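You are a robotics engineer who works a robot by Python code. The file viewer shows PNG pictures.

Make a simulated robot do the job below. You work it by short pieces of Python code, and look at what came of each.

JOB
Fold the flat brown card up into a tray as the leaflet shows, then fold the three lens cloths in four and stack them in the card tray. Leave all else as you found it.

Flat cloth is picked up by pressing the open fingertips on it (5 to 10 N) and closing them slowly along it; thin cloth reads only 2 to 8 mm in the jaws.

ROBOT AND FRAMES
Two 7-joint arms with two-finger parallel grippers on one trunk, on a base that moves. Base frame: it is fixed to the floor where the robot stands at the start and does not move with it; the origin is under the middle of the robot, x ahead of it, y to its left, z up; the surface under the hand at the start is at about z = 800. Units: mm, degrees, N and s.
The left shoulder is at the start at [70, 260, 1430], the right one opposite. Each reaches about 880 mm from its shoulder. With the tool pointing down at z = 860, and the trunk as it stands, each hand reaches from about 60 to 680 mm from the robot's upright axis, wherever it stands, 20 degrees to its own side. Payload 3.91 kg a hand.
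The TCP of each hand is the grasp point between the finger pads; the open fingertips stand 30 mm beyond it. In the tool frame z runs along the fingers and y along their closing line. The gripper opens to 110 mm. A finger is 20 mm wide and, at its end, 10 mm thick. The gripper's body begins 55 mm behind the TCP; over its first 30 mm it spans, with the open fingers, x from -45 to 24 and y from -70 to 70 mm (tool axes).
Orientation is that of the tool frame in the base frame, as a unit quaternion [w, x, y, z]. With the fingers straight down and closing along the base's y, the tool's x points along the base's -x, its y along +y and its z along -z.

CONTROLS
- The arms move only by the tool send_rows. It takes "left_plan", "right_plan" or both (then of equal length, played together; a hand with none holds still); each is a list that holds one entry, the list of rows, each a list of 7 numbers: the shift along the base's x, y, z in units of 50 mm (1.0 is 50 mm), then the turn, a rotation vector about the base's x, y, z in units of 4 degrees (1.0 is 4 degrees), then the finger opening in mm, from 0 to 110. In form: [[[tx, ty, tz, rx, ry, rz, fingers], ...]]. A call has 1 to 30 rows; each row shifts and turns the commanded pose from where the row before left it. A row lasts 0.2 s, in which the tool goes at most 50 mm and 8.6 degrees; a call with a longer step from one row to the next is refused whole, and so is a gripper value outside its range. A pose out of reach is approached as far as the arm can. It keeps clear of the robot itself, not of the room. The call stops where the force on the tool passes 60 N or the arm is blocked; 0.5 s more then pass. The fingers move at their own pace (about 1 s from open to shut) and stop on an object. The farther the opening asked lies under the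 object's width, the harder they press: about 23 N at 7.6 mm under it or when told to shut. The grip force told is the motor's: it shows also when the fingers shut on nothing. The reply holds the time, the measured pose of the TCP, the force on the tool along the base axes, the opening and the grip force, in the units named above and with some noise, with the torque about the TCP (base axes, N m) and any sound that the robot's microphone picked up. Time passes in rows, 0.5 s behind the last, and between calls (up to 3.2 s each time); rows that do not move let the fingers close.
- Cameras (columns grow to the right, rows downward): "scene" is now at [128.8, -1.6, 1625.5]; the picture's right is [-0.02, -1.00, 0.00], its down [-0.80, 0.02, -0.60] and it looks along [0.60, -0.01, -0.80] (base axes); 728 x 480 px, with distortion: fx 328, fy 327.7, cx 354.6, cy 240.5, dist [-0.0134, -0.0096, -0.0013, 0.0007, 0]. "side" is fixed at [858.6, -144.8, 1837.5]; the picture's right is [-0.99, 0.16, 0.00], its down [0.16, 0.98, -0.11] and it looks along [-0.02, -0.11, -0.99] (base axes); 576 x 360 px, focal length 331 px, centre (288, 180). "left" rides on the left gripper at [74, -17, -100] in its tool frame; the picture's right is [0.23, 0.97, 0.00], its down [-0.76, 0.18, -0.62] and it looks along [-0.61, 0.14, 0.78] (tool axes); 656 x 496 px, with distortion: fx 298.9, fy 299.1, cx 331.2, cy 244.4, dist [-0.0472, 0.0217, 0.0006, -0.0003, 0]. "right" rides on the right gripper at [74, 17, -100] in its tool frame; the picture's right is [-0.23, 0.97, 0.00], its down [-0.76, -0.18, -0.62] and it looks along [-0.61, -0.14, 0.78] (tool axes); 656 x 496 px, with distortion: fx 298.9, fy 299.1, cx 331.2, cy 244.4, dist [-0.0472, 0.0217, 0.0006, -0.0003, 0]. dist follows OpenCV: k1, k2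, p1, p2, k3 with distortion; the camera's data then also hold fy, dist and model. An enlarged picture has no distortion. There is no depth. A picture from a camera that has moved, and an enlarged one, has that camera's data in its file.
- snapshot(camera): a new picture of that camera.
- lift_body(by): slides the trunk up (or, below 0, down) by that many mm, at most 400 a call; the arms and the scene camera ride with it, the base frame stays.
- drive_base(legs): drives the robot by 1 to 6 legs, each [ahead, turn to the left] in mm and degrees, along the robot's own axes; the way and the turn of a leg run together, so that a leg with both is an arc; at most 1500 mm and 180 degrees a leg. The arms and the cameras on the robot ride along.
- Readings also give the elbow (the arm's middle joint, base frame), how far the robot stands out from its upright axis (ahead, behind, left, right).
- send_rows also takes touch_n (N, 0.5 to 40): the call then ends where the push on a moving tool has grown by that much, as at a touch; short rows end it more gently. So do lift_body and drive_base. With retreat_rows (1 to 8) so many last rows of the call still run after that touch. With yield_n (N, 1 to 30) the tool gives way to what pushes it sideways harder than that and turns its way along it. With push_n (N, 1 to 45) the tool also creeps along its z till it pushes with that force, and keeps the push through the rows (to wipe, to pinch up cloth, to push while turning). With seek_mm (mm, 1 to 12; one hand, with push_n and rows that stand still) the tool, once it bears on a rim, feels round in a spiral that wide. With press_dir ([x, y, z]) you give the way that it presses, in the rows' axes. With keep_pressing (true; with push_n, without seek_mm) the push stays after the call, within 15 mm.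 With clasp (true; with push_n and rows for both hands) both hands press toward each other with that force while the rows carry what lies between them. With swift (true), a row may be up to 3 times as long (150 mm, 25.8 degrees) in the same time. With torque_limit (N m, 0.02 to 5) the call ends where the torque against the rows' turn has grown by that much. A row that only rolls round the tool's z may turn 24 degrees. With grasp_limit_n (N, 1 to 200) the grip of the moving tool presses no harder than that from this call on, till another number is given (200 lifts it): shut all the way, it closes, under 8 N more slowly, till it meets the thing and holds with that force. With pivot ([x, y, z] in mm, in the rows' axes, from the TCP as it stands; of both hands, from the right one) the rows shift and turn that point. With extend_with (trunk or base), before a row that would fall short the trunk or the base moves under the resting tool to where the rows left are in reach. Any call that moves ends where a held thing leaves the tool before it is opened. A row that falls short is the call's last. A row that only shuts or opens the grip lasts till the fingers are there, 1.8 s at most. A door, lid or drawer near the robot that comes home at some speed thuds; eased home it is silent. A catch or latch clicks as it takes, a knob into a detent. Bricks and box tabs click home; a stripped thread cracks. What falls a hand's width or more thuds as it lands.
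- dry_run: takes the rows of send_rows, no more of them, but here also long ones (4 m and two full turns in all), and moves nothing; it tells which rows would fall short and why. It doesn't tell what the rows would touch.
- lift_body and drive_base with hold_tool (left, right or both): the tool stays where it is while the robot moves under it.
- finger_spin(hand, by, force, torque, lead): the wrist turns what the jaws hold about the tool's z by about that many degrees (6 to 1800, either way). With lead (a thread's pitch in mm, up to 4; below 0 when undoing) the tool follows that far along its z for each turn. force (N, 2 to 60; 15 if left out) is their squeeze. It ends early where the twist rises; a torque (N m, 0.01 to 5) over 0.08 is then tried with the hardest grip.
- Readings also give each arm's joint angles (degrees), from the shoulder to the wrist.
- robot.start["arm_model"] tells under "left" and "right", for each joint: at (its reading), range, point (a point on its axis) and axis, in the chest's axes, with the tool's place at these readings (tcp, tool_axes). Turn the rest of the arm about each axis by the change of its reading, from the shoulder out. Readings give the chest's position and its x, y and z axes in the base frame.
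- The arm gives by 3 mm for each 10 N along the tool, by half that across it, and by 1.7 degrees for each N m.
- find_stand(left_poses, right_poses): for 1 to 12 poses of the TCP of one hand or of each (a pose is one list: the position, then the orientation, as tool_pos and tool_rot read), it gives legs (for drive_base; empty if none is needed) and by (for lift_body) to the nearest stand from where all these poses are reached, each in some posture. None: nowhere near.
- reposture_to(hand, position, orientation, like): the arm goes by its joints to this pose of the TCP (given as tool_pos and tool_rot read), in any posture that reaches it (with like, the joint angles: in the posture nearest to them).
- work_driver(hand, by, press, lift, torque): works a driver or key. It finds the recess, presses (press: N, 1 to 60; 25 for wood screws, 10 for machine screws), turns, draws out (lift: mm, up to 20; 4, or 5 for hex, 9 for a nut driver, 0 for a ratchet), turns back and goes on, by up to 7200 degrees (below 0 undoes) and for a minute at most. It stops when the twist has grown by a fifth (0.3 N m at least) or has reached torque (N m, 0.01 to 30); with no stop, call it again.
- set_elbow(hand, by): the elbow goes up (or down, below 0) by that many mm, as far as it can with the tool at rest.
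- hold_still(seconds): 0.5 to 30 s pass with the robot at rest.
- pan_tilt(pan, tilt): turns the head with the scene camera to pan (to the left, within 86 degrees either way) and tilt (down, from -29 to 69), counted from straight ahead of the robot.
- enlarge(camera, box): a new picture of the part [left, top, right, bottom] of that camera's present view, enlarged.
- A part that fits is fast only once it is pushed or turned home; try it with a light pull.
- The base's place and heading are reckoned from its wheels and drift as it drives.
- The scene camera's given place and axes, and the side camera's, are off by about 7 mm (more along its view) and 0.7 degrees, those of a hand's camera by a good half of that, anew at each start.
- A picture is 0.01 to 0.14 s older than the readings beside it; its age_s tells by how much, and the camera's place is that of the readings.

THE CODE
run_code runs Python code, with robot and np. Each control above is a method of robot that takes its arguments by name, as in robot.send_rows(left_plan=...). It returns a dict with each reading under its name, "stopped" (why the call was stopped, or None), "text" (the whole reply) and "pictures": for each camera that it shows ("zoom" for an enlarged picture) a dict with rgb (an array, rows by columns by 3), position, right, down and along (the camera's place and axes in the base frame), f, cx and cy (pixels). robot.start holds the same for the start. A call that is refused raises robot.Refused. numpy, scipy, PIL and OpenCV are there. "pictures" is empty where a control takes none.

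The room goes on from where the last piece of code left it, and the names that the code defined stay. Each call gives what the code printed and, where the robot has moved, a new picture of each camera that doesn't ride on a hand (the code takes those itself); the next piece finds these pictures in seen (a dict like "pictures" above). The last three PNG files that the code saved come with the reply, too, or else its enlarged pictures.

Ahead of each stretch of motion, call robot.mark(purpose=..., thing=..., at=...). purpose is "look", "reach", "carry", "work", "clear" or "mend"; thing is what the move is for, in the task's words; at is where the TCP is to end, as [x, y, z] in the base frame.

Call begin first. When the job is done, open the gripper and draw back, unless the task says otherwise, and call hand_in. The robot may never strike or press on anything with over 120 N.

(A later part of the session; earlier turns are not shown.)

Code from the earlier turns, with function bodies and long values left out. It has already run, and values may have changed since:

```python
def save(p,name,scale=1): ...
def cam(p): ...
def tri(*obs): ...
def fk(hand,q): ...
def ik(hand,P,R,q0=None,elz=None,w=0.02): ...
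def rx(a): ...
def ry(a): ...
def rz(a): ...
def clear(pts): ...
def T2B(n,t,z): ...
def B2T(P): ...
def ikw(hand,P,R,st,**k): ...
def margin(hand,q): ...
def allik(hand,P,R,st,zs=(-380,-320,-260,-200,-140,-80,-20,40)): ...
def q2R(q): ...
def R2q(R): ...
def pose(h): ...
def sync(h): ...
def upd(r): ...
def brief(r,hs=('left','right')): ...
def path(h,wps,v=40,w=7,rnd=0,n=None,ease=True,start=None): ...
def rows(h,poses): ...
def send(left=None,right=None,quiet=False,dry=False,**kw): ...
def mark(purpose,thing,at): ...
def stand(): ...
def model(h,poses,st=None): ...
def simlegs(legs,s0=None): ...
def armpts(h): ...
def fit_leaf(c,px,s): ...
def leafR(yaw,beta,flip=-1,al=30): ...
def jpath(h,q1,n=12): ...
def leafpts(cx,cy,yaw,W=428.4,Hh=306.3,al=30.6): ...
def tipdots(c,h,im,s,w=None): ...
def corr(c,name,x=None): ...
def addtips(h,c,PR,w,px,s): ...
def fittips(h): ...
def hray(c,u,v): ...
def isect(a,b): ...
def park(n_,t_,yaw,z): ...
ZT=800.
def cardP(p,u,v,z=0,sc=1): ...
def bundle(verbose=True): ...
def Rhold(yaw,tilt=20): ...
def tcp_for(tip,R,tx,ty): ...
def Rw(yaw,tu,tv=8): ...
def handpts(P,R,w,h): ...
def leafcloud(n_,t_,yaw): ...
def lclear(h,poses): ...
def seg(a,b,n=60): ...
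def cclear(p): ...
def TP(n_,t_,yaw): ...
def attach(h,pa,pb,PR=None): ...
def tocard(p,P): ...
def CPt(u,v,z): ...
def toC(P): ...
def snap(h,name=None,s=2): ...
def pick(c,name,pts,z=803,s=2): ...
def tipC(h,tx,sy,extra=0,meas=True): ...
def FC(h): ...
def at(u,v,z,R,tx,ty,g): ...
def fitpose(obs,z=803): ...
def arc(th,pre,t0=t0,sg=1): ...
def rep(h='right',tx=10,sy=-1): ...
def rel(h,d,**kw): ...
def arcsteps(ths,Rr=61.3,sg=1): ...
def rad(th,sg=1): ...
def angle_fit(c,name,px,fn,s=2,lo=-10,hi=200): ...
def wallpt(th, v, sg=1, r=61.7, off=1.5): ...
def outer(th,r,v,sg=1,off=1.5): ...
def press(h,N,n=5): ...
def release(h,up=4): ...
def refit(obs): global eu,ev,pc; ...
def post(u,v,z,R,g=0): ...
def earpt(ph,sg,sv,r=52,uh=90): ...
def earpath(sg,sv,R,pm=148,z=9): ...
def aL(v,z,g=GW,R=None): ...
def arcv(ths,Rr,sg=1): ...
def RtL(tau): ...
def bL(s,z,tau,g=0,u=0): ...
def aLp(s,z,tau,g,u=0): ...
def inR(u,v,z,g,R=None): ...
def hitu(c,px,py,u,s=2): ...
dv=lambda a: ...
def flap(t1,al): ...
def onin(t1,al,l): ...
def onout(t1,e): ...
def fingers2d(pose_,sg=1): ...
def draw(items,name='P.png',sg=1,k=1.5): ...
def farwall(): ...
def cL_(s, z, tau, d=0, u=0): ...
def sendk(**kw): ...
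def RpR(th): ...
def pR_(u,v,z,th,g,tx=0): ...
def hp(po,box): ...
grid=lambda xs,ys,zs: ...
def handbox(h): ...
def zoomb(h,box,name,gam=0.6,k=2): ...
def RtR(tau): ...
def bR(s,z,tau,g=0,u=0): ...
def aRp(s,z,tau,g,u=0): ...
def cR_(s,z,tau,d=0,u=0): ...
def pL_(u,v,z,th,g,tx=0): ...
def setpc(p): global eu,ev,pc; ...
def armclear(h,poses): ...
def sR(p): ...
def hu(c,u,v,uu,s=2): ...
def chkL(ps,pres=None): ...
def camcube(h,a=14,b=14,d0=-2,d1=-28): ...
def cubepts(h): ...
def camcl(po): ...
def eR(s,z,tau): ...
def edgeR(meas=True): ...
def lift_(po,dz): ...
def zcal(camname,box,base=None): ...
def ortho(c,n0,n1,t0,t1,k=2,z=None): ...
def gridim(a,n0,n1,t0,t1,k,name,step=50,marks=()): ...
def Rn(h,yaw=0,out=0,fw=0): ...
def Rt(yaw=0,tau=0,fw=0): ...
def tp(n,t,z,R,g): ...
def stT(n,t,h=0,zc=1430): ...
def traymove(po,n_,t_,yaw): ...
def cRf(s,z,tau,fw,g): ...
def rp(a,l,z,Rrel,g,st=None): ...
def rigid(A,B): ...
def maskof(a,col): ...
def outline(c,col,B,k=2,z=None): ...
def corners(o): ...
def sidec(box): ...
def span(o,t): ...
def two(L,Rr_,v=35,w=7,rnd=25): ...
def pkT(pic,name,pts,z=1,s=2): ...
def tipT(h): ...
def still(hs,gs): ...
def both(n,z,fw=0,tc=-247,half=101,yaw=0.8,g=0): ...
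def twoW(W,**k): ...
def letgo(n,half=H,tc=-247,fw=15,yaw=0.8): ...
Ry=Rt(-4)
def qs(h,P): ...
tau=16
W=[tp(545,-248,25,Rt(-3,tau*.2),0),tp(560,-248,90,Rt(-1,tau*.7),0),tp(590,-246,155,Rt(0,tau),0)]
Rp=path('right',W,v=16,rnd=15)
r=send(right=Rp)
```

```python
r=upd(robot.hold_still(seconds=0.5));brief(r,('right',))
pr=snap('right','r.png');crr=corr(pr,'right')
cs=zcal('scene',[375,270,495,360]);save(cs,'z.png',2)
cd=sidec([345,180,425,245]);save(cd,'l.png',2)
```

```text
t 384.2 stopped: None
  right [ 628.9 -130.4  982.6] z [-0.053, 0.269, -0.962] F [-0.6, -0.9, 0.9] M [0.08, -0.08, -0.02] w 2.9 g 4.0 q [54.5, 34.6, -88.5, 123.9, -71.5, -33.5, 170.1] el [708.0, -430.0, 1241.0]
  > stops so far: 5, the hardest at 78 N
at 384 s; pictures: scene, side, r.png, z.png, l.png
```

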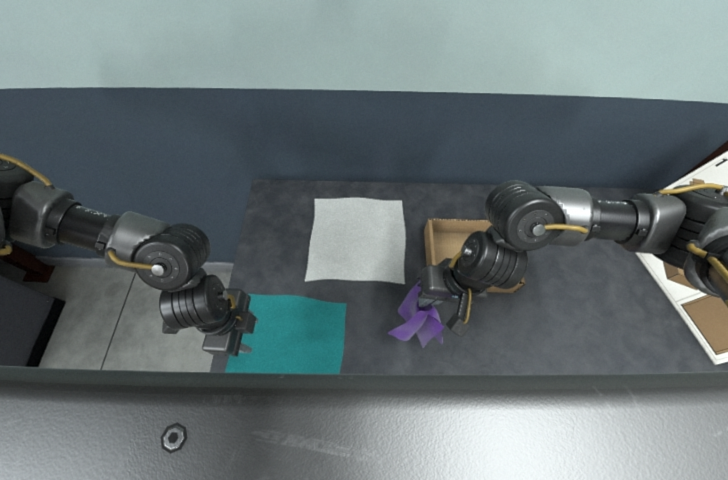

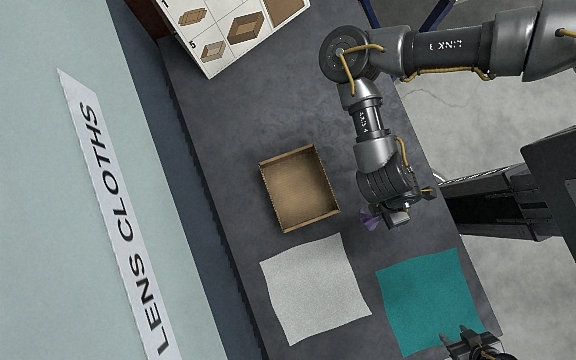

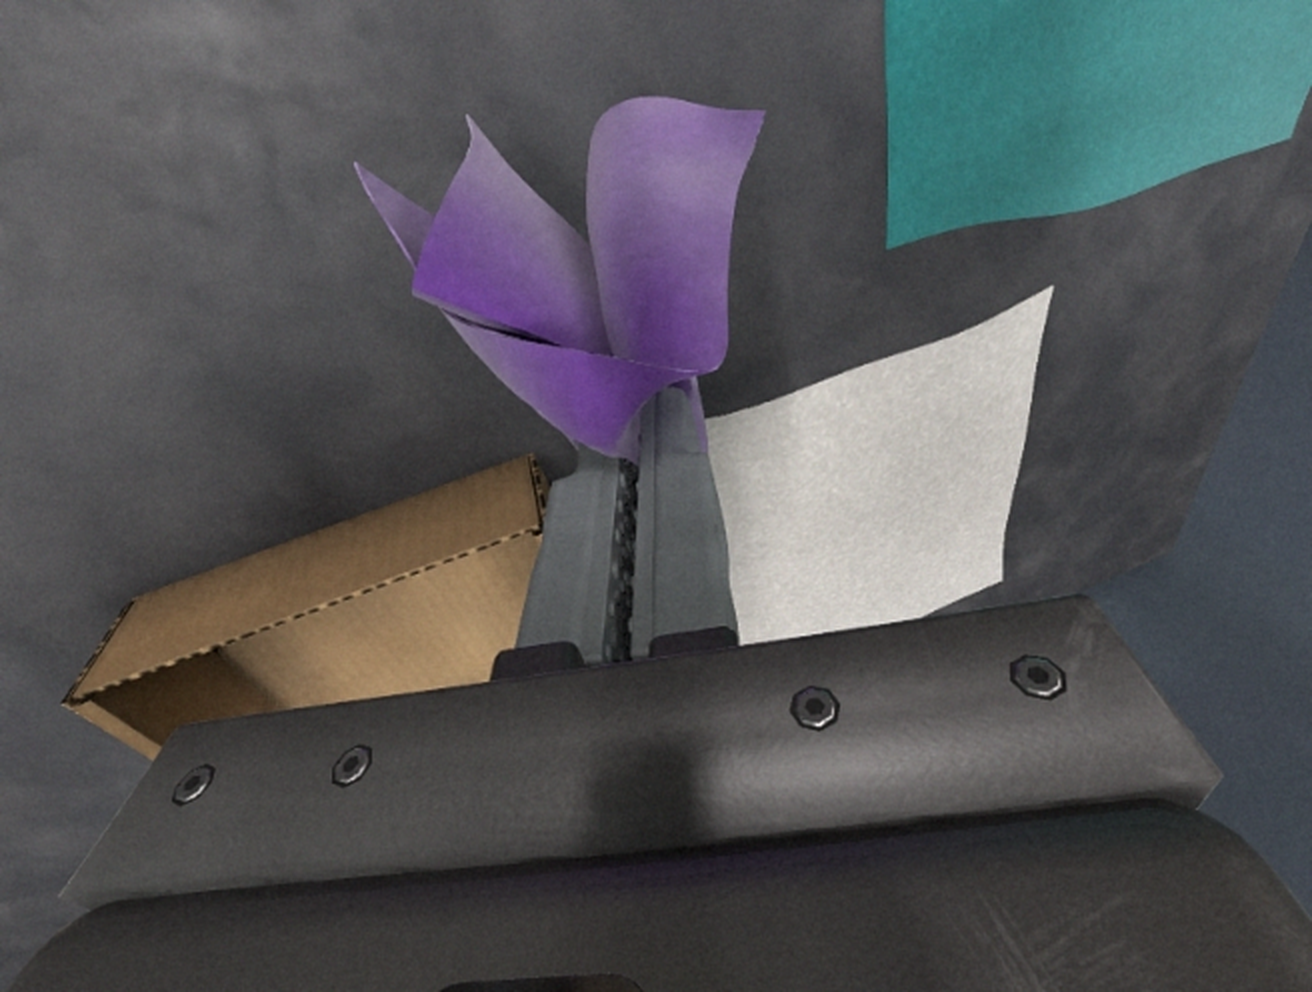

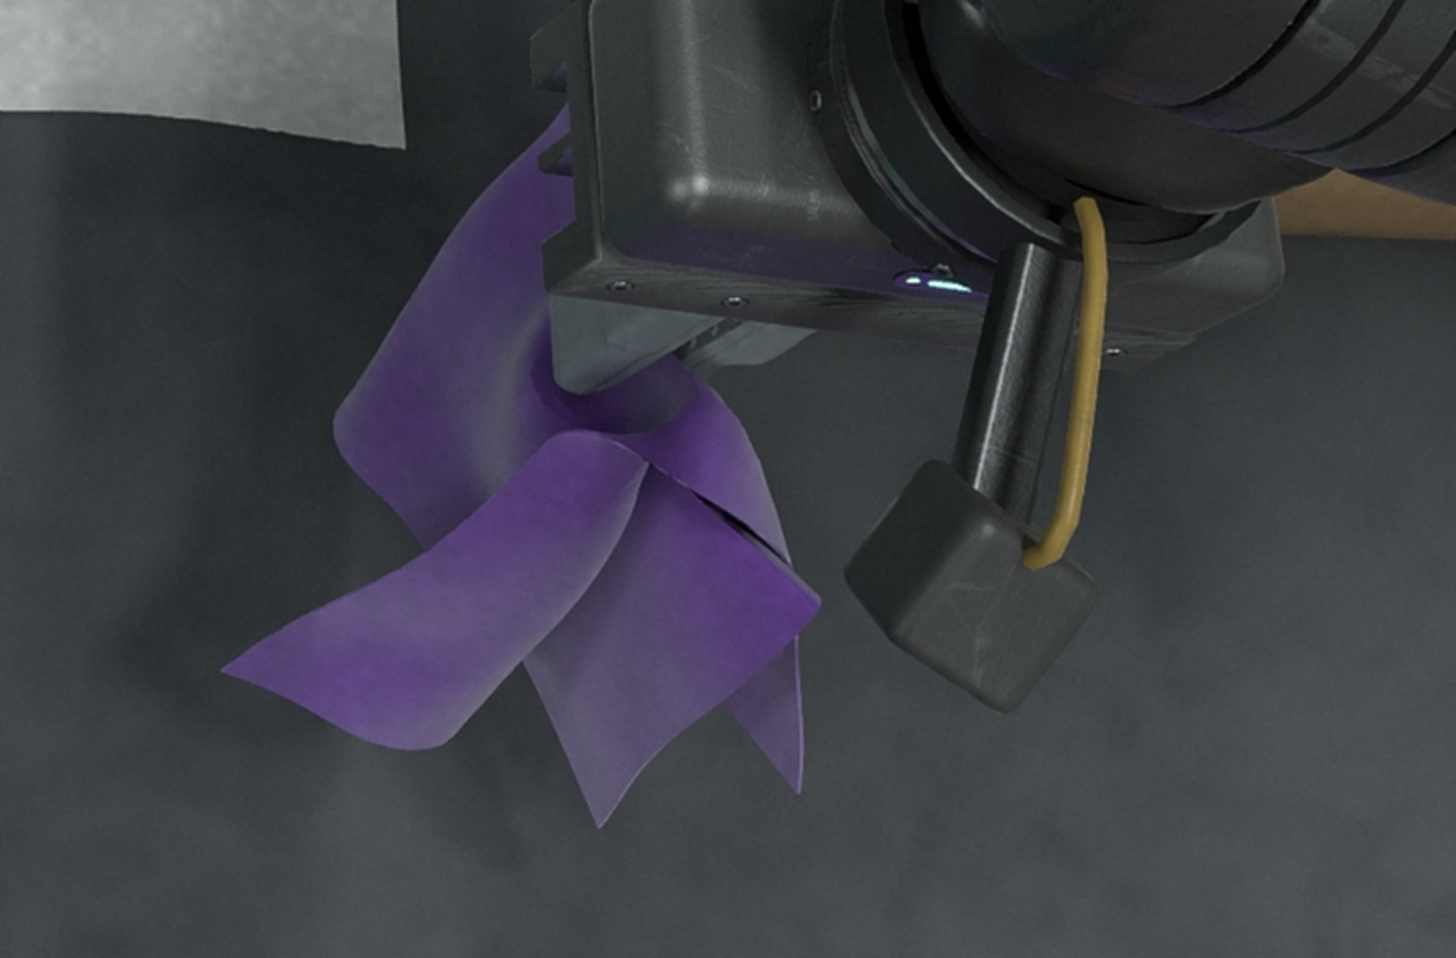

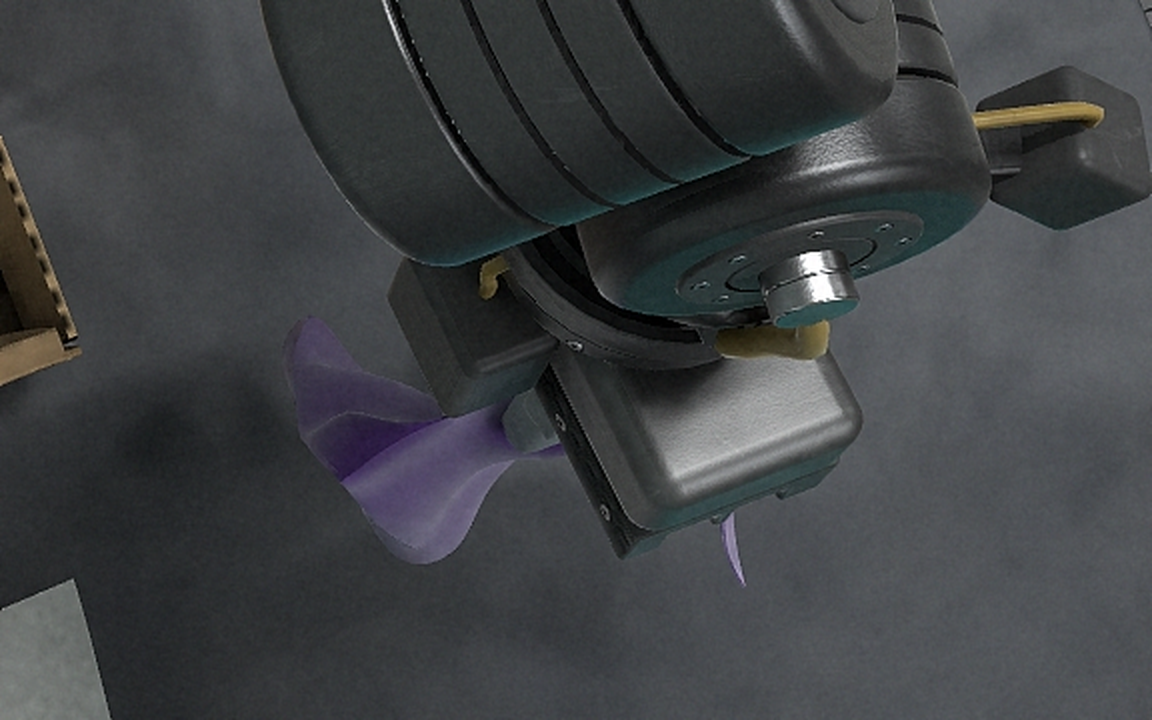

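```python
tip=tipT('right')
for a,b in [((357,163),(800,793)),((468,115),(600,828)),((765,111),(223,670)),((413,293),(822,603)),((722,365),(560,435)),((630,98),(430,748))]:
    P,e=tri((crr,*a,2),(cs,*b,2));p=B2T(P)-[0,0,ZT];print(p.round(),e,(p-tip).round(),np.linalg.norm(p-tip).round())
P,e=tri((cd,745,583,2),(cs,223,670,2));print(B2T(P).round(),e)
P,e=tri((cd,425,562,2),(cs,335,428,2));print(B2T(P).round(),e)
pl=snap('left','l.png');zoomb('right',[170,30,400,250],'r.png',0.7,2)
```

```text
[ 523. -295.   73.] [0.2, 0.2] [-67. -49. -80.] 116.0
[ 521. -260.   38.] [0.2, 0.2] [ -69.  -14. -116.] 135.0
[ 540. -177.   87.] [0.1, 0.1] [-50.  69. -67.] 108.0
[ 541. -282.  154.] [0.6, 0.6] [-48. -36.   0.] 60.0
[ 564. -231.  181.] [1.2, 1.2] [-26.  15.  28.] 41.0
[ 526. -217.   91.] [0.7, 0.7] [-64.  29. -62.] 94.0
[ 540. -177.  888.] [0.5, 0.5]
[ 604. -206.  845.] [0.1, 0.1]
at 384 s; pictures: l.png, r.png
```

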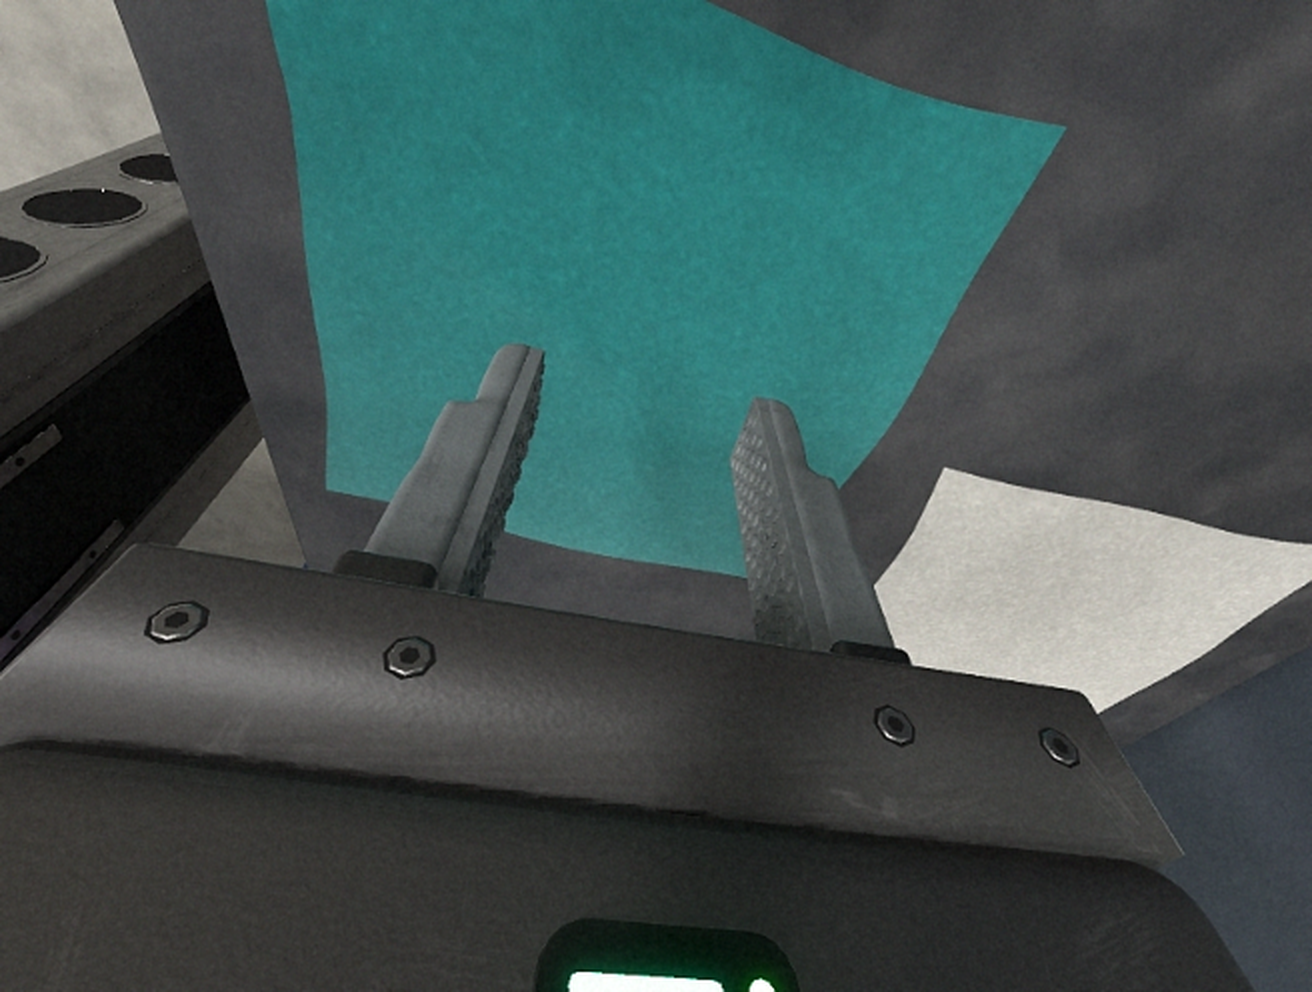

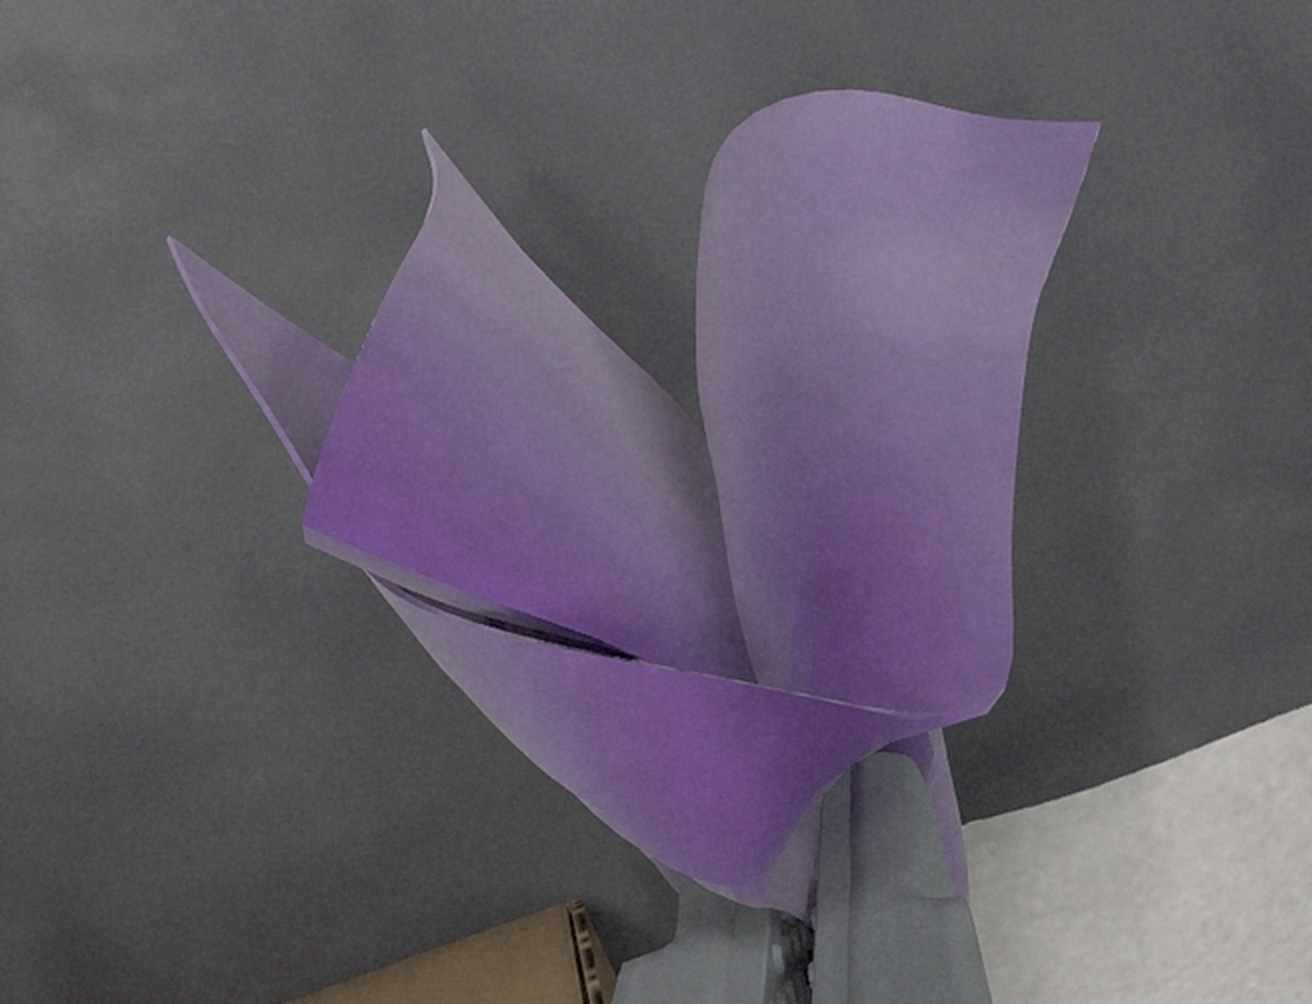

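```python
W=[tp(580,-262,128,Rt(0,17),0),tp(568,-315,92,Rt(0,20),0),tp(560,-375,50,Rt(0,24),0),tp(560,-430,14,Rt(0,26),0),tp(560,-448,11,Rt(0,26),0)]
Rp=path('right',W,v=16,rnd=15)
r=send(right=Rp,dry=True);assert 'every row' in r['text']
mark('mend','purple lens cloth',Rp[-1][0])
r=send(right=Rp)
print(tipT('right'))
pr=snap('right','r.png');cs=zcal('scene',[410,295,530,380]);save(cs,'z.png',2);cd=sidec([320,110,420,200]);save(cd,'l.png',2)
```

```text
every row is in reach
t 388.3 stopped: None
  right [ 641.4 -339.2  837.6] z [-0.084, 0.434, -0.897] F [-0.1, 0.0, 4.1] M [0.1, -0.04, -0.02] w 4.0 g 6.6 q [29.2, 60.8, -85.6, 95.3, -29.6, -4.7, 108.0] el [577.0, -590.0, 1248.0]
  > right joints allow a turn about the tool's z of: [70.0, -290.0]
  > stops so far: 5, the hardest at 78 N
[ 560.2 -448.    10.7]
at 388 s; pictures: scene, side, r.png, z.png, l.png
```

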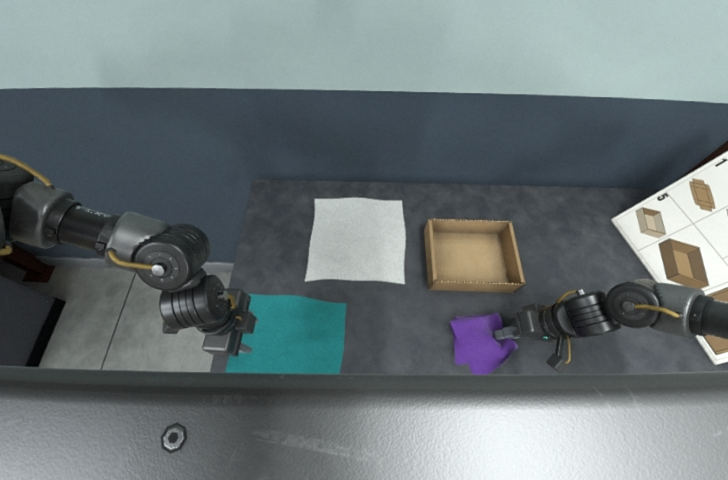

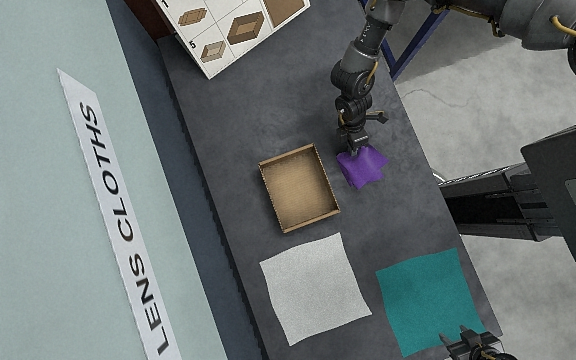

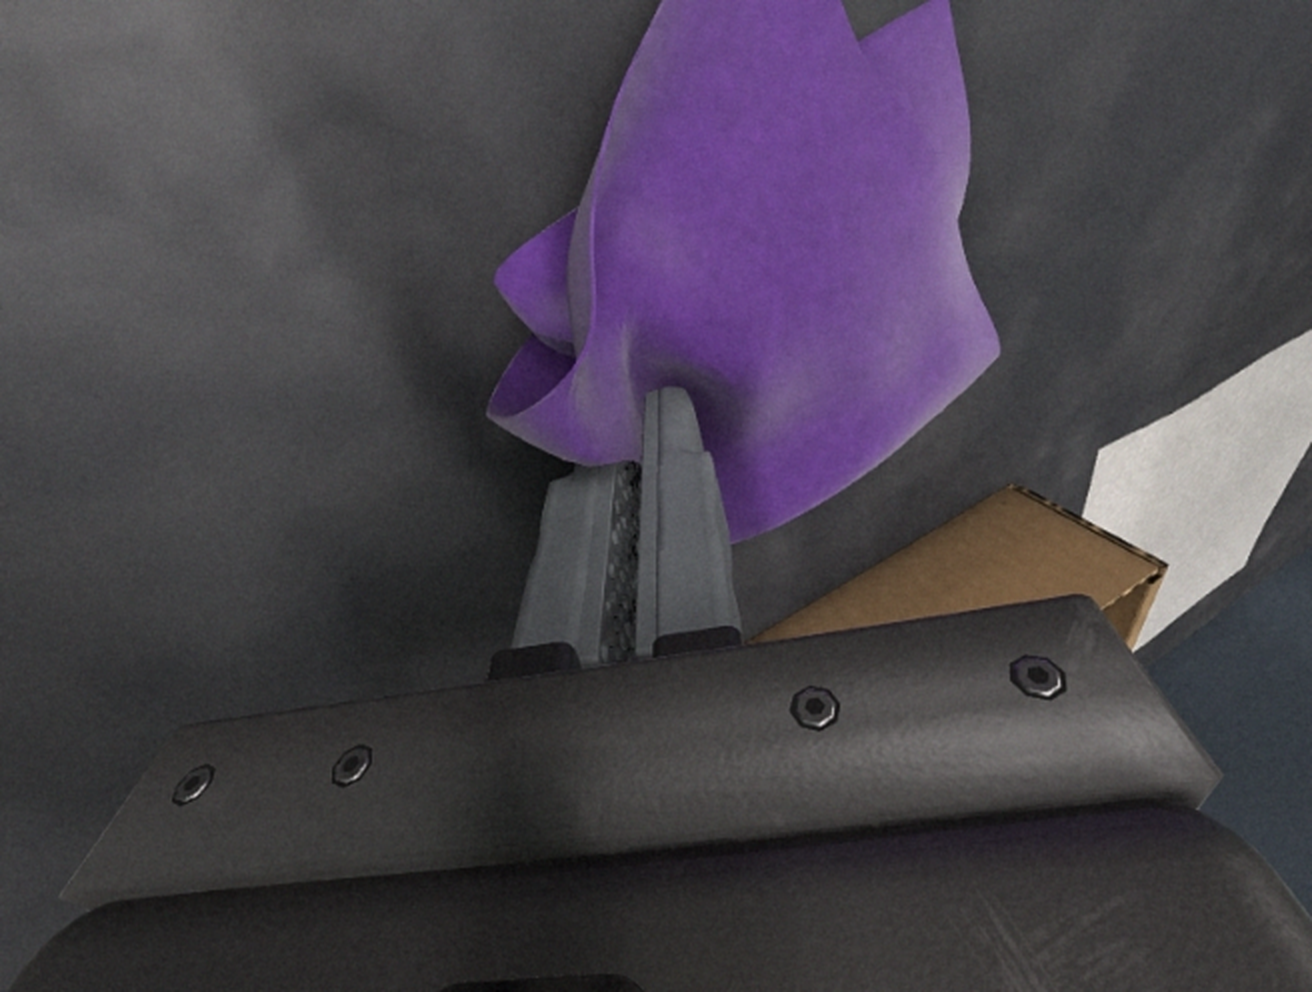

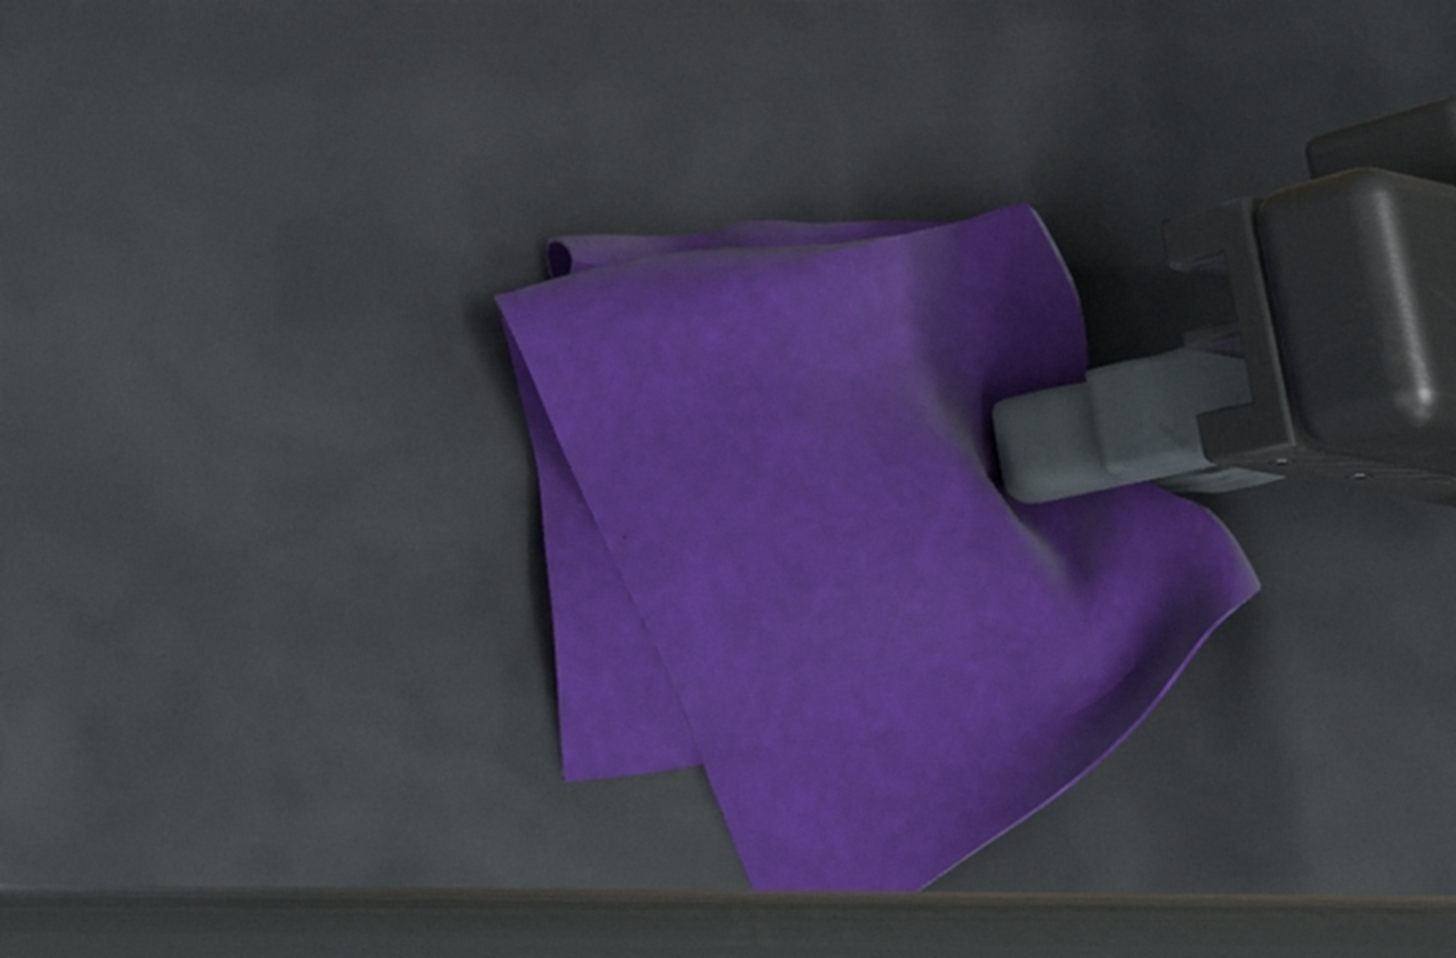

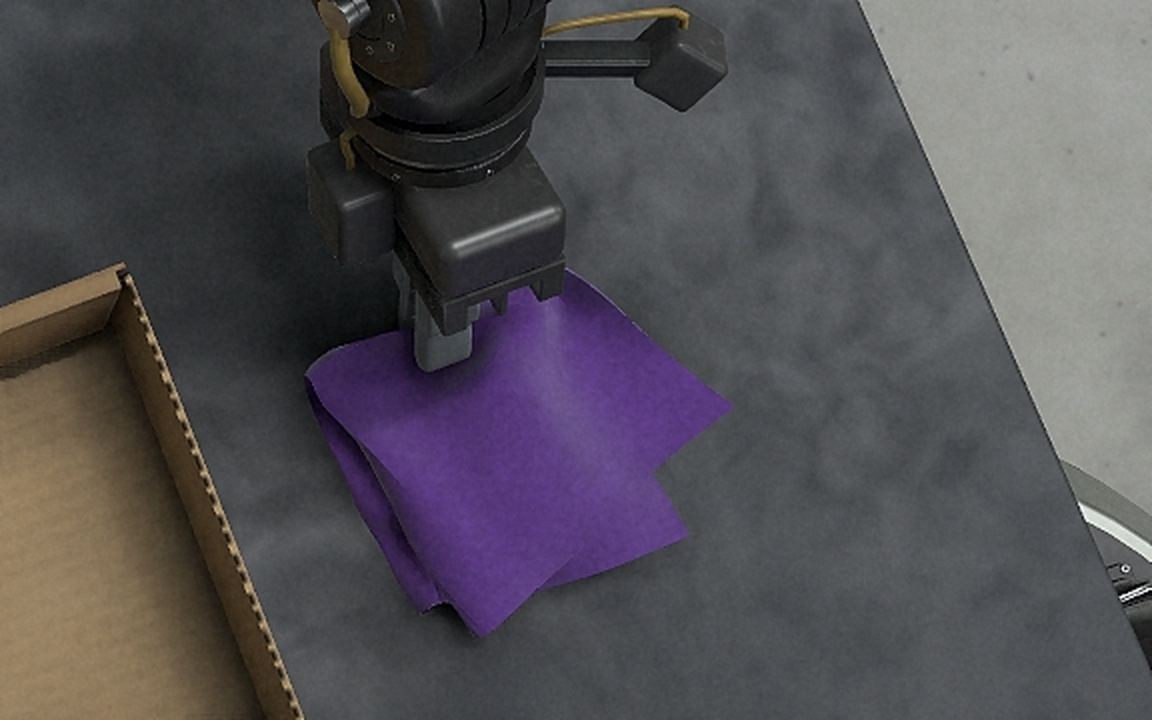

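```python
W=[tp(560,-448,13,Rt(0,26),14),tp(560,-449,15,Rt(0,26),24),tp(560,-449,15,Rt(0,26),24)]
r=send(right=W)
print(tipT('right'))
pr=snap('right','r.png');cs=zcal('scene',[410,295,530,380]);save(cs,'z.png',2);cd=sidec([320,110,420,200]);save(cd,'l.png',2)
```

```text
t 389.1 stopped: None
  right [ 641.9 -340.8  840.9] z [-0.083, 0.425, -0.901] F [-0.2, -0.8, 1.1] M [0.04, -0.04, -0.02] w 23.9 g 0.0 q [29.4, 61.2, -85.5, 96.2, -30.0, -5.4, 108.4] el [577.0, -591.0, 1250.0]
  > right joints allow a turn about the tool's z of: [70.0, -290.0]
  > stops so far: 5, the hardest at 78 N
[ 560.4 -449.9   13.9]
at 389 s; pictures: scene, side, r.png, z.png, l.png
```

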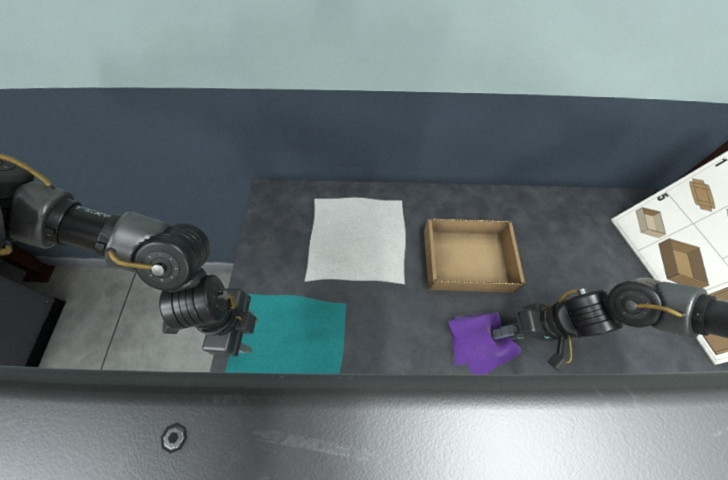

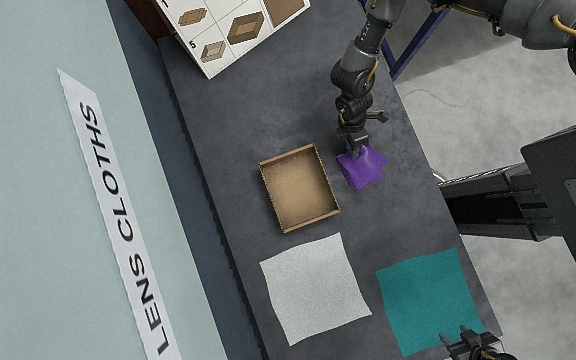

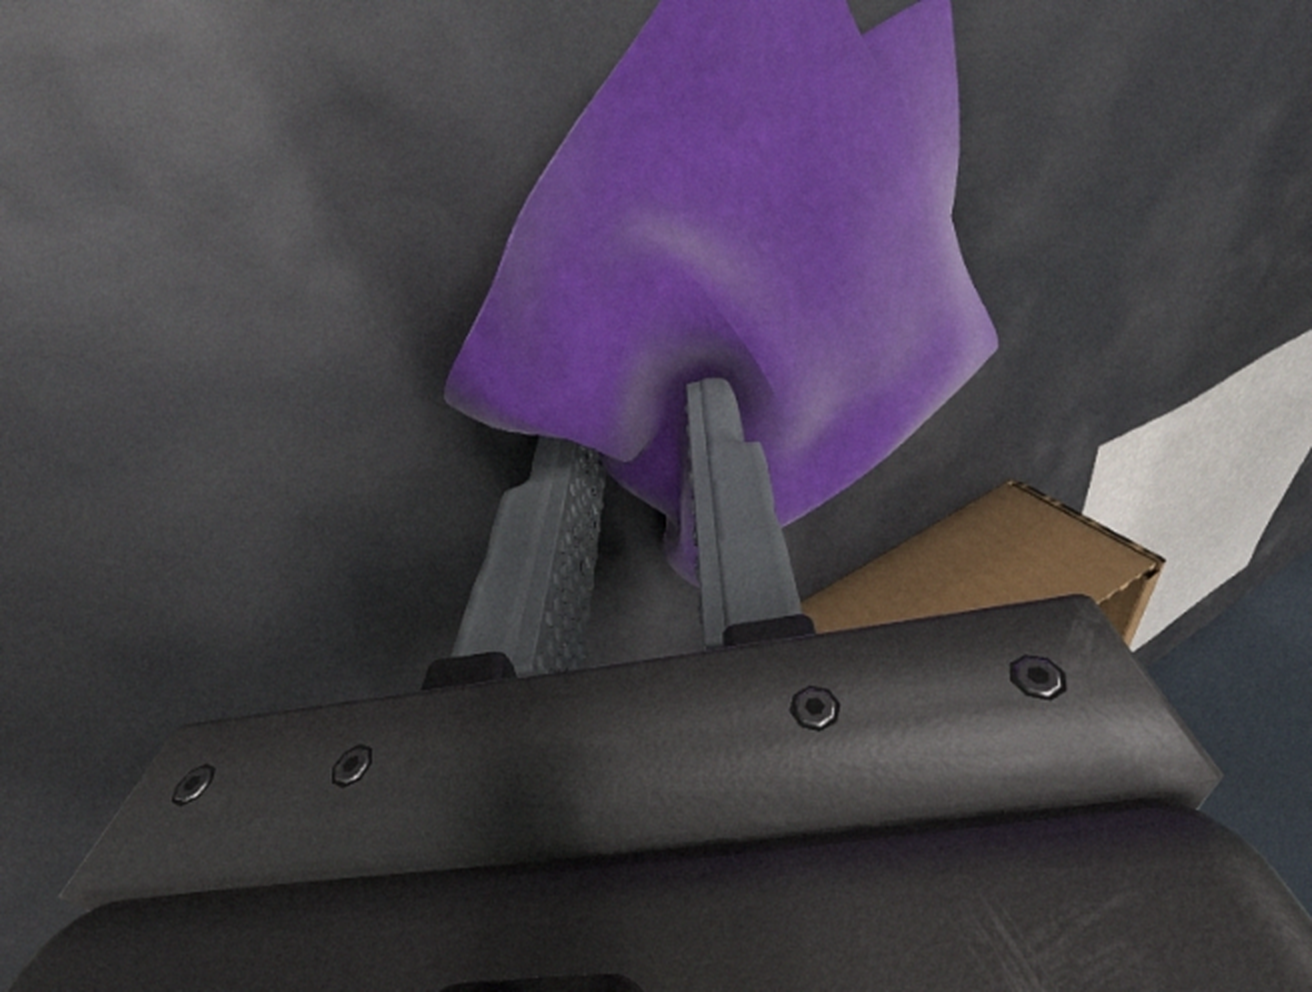

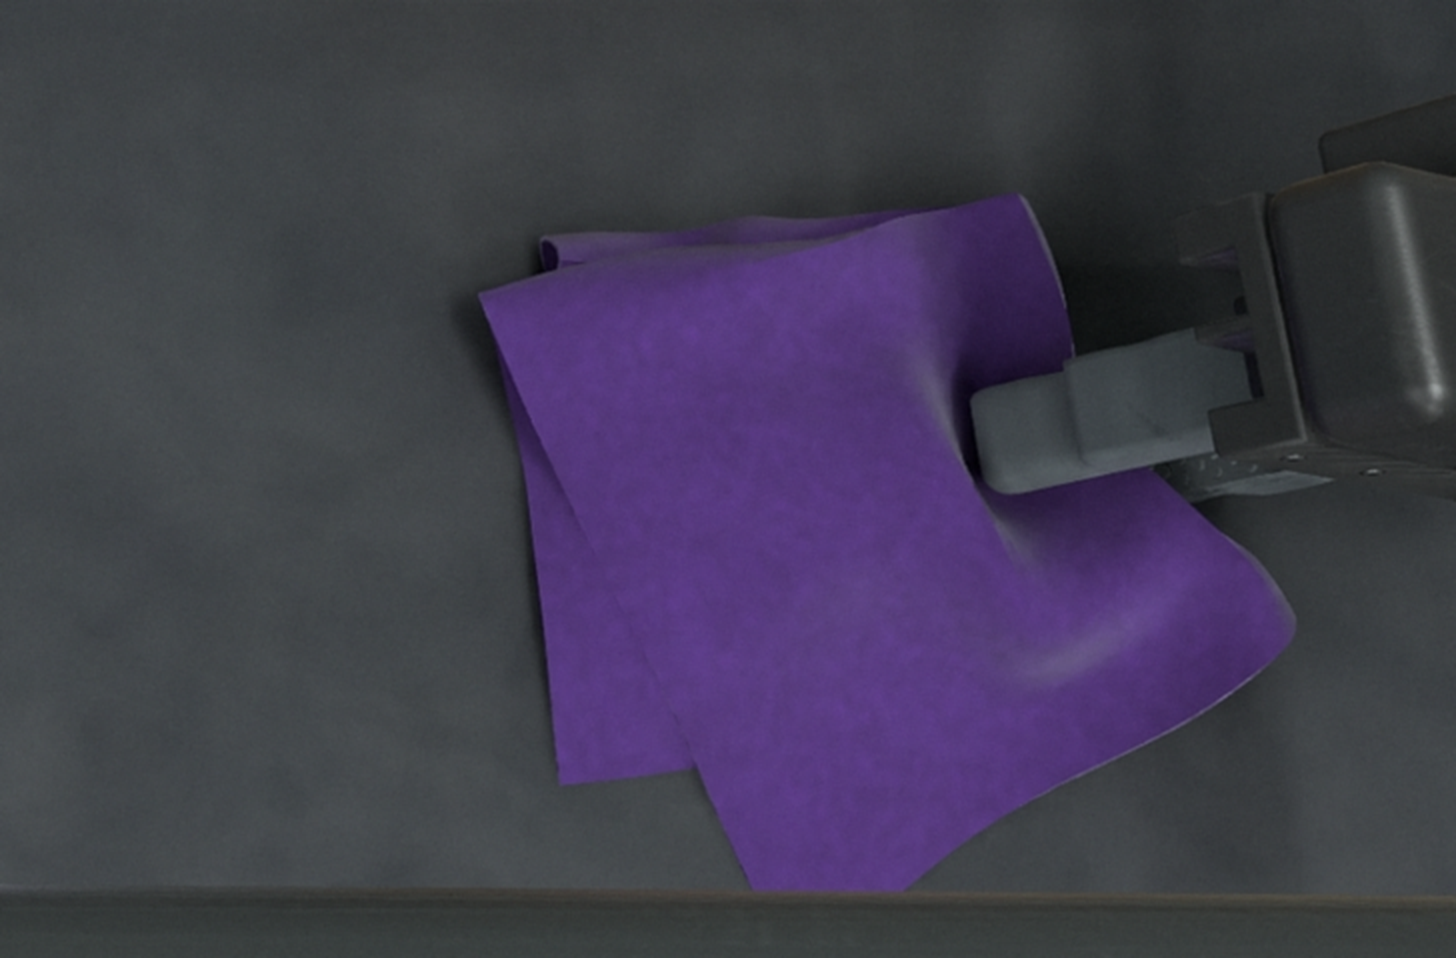

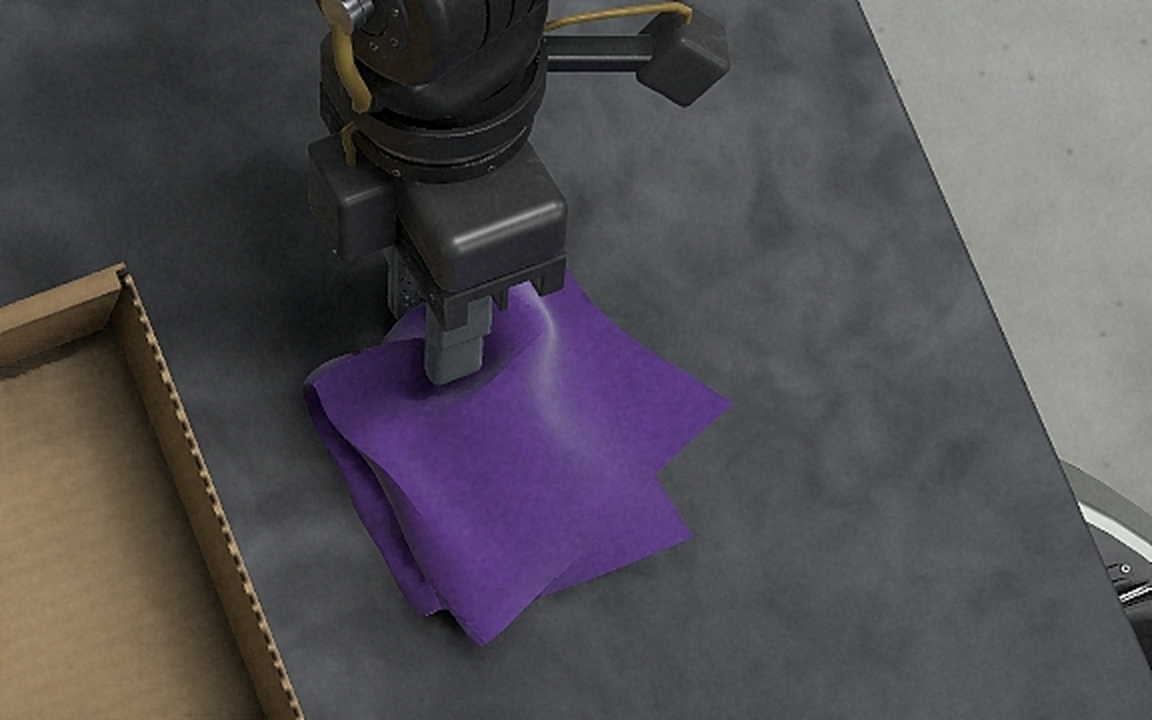

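```python
W=[tp(561,-456,24,Rt(0,25),34),tp(565,-470,60,Rt(5,20),44),tp(570,-470,95,Rt(25,14),44)]
Rp=path('right',W,v=22,rnd=10)
mark('mend','purple lens cloth',Rp[-1][0])
r=send(right=Rp)
pr=snap('right','r.png');cs=zcal('scene',[410,295,530,380]);save(cs,'z.png',2);cd=sidec([320,115,410,200]);save(cd,'l.png',2)
```

```text
t 391.0 stopped: None
  right [ 657.3 -352.3  922.6] z [-0.142, 0.198, -0.97] F [-0.2, -0.9, 1.1] M [0.09, -0.05, -0.02] w 43.5 g 0.1 q [45.0, 63.7, -87.5, 110.3, -54.5, -16.4, 102.7] el [613.0, -592.0, 1295.0]
  > right joints allow a turn about the tool's z of: [70.0, -280.0]
  > stops so far: 5, the hardest at 78 N
at 391 s; pictures: scene, side, r.png, z.png, l.png
```

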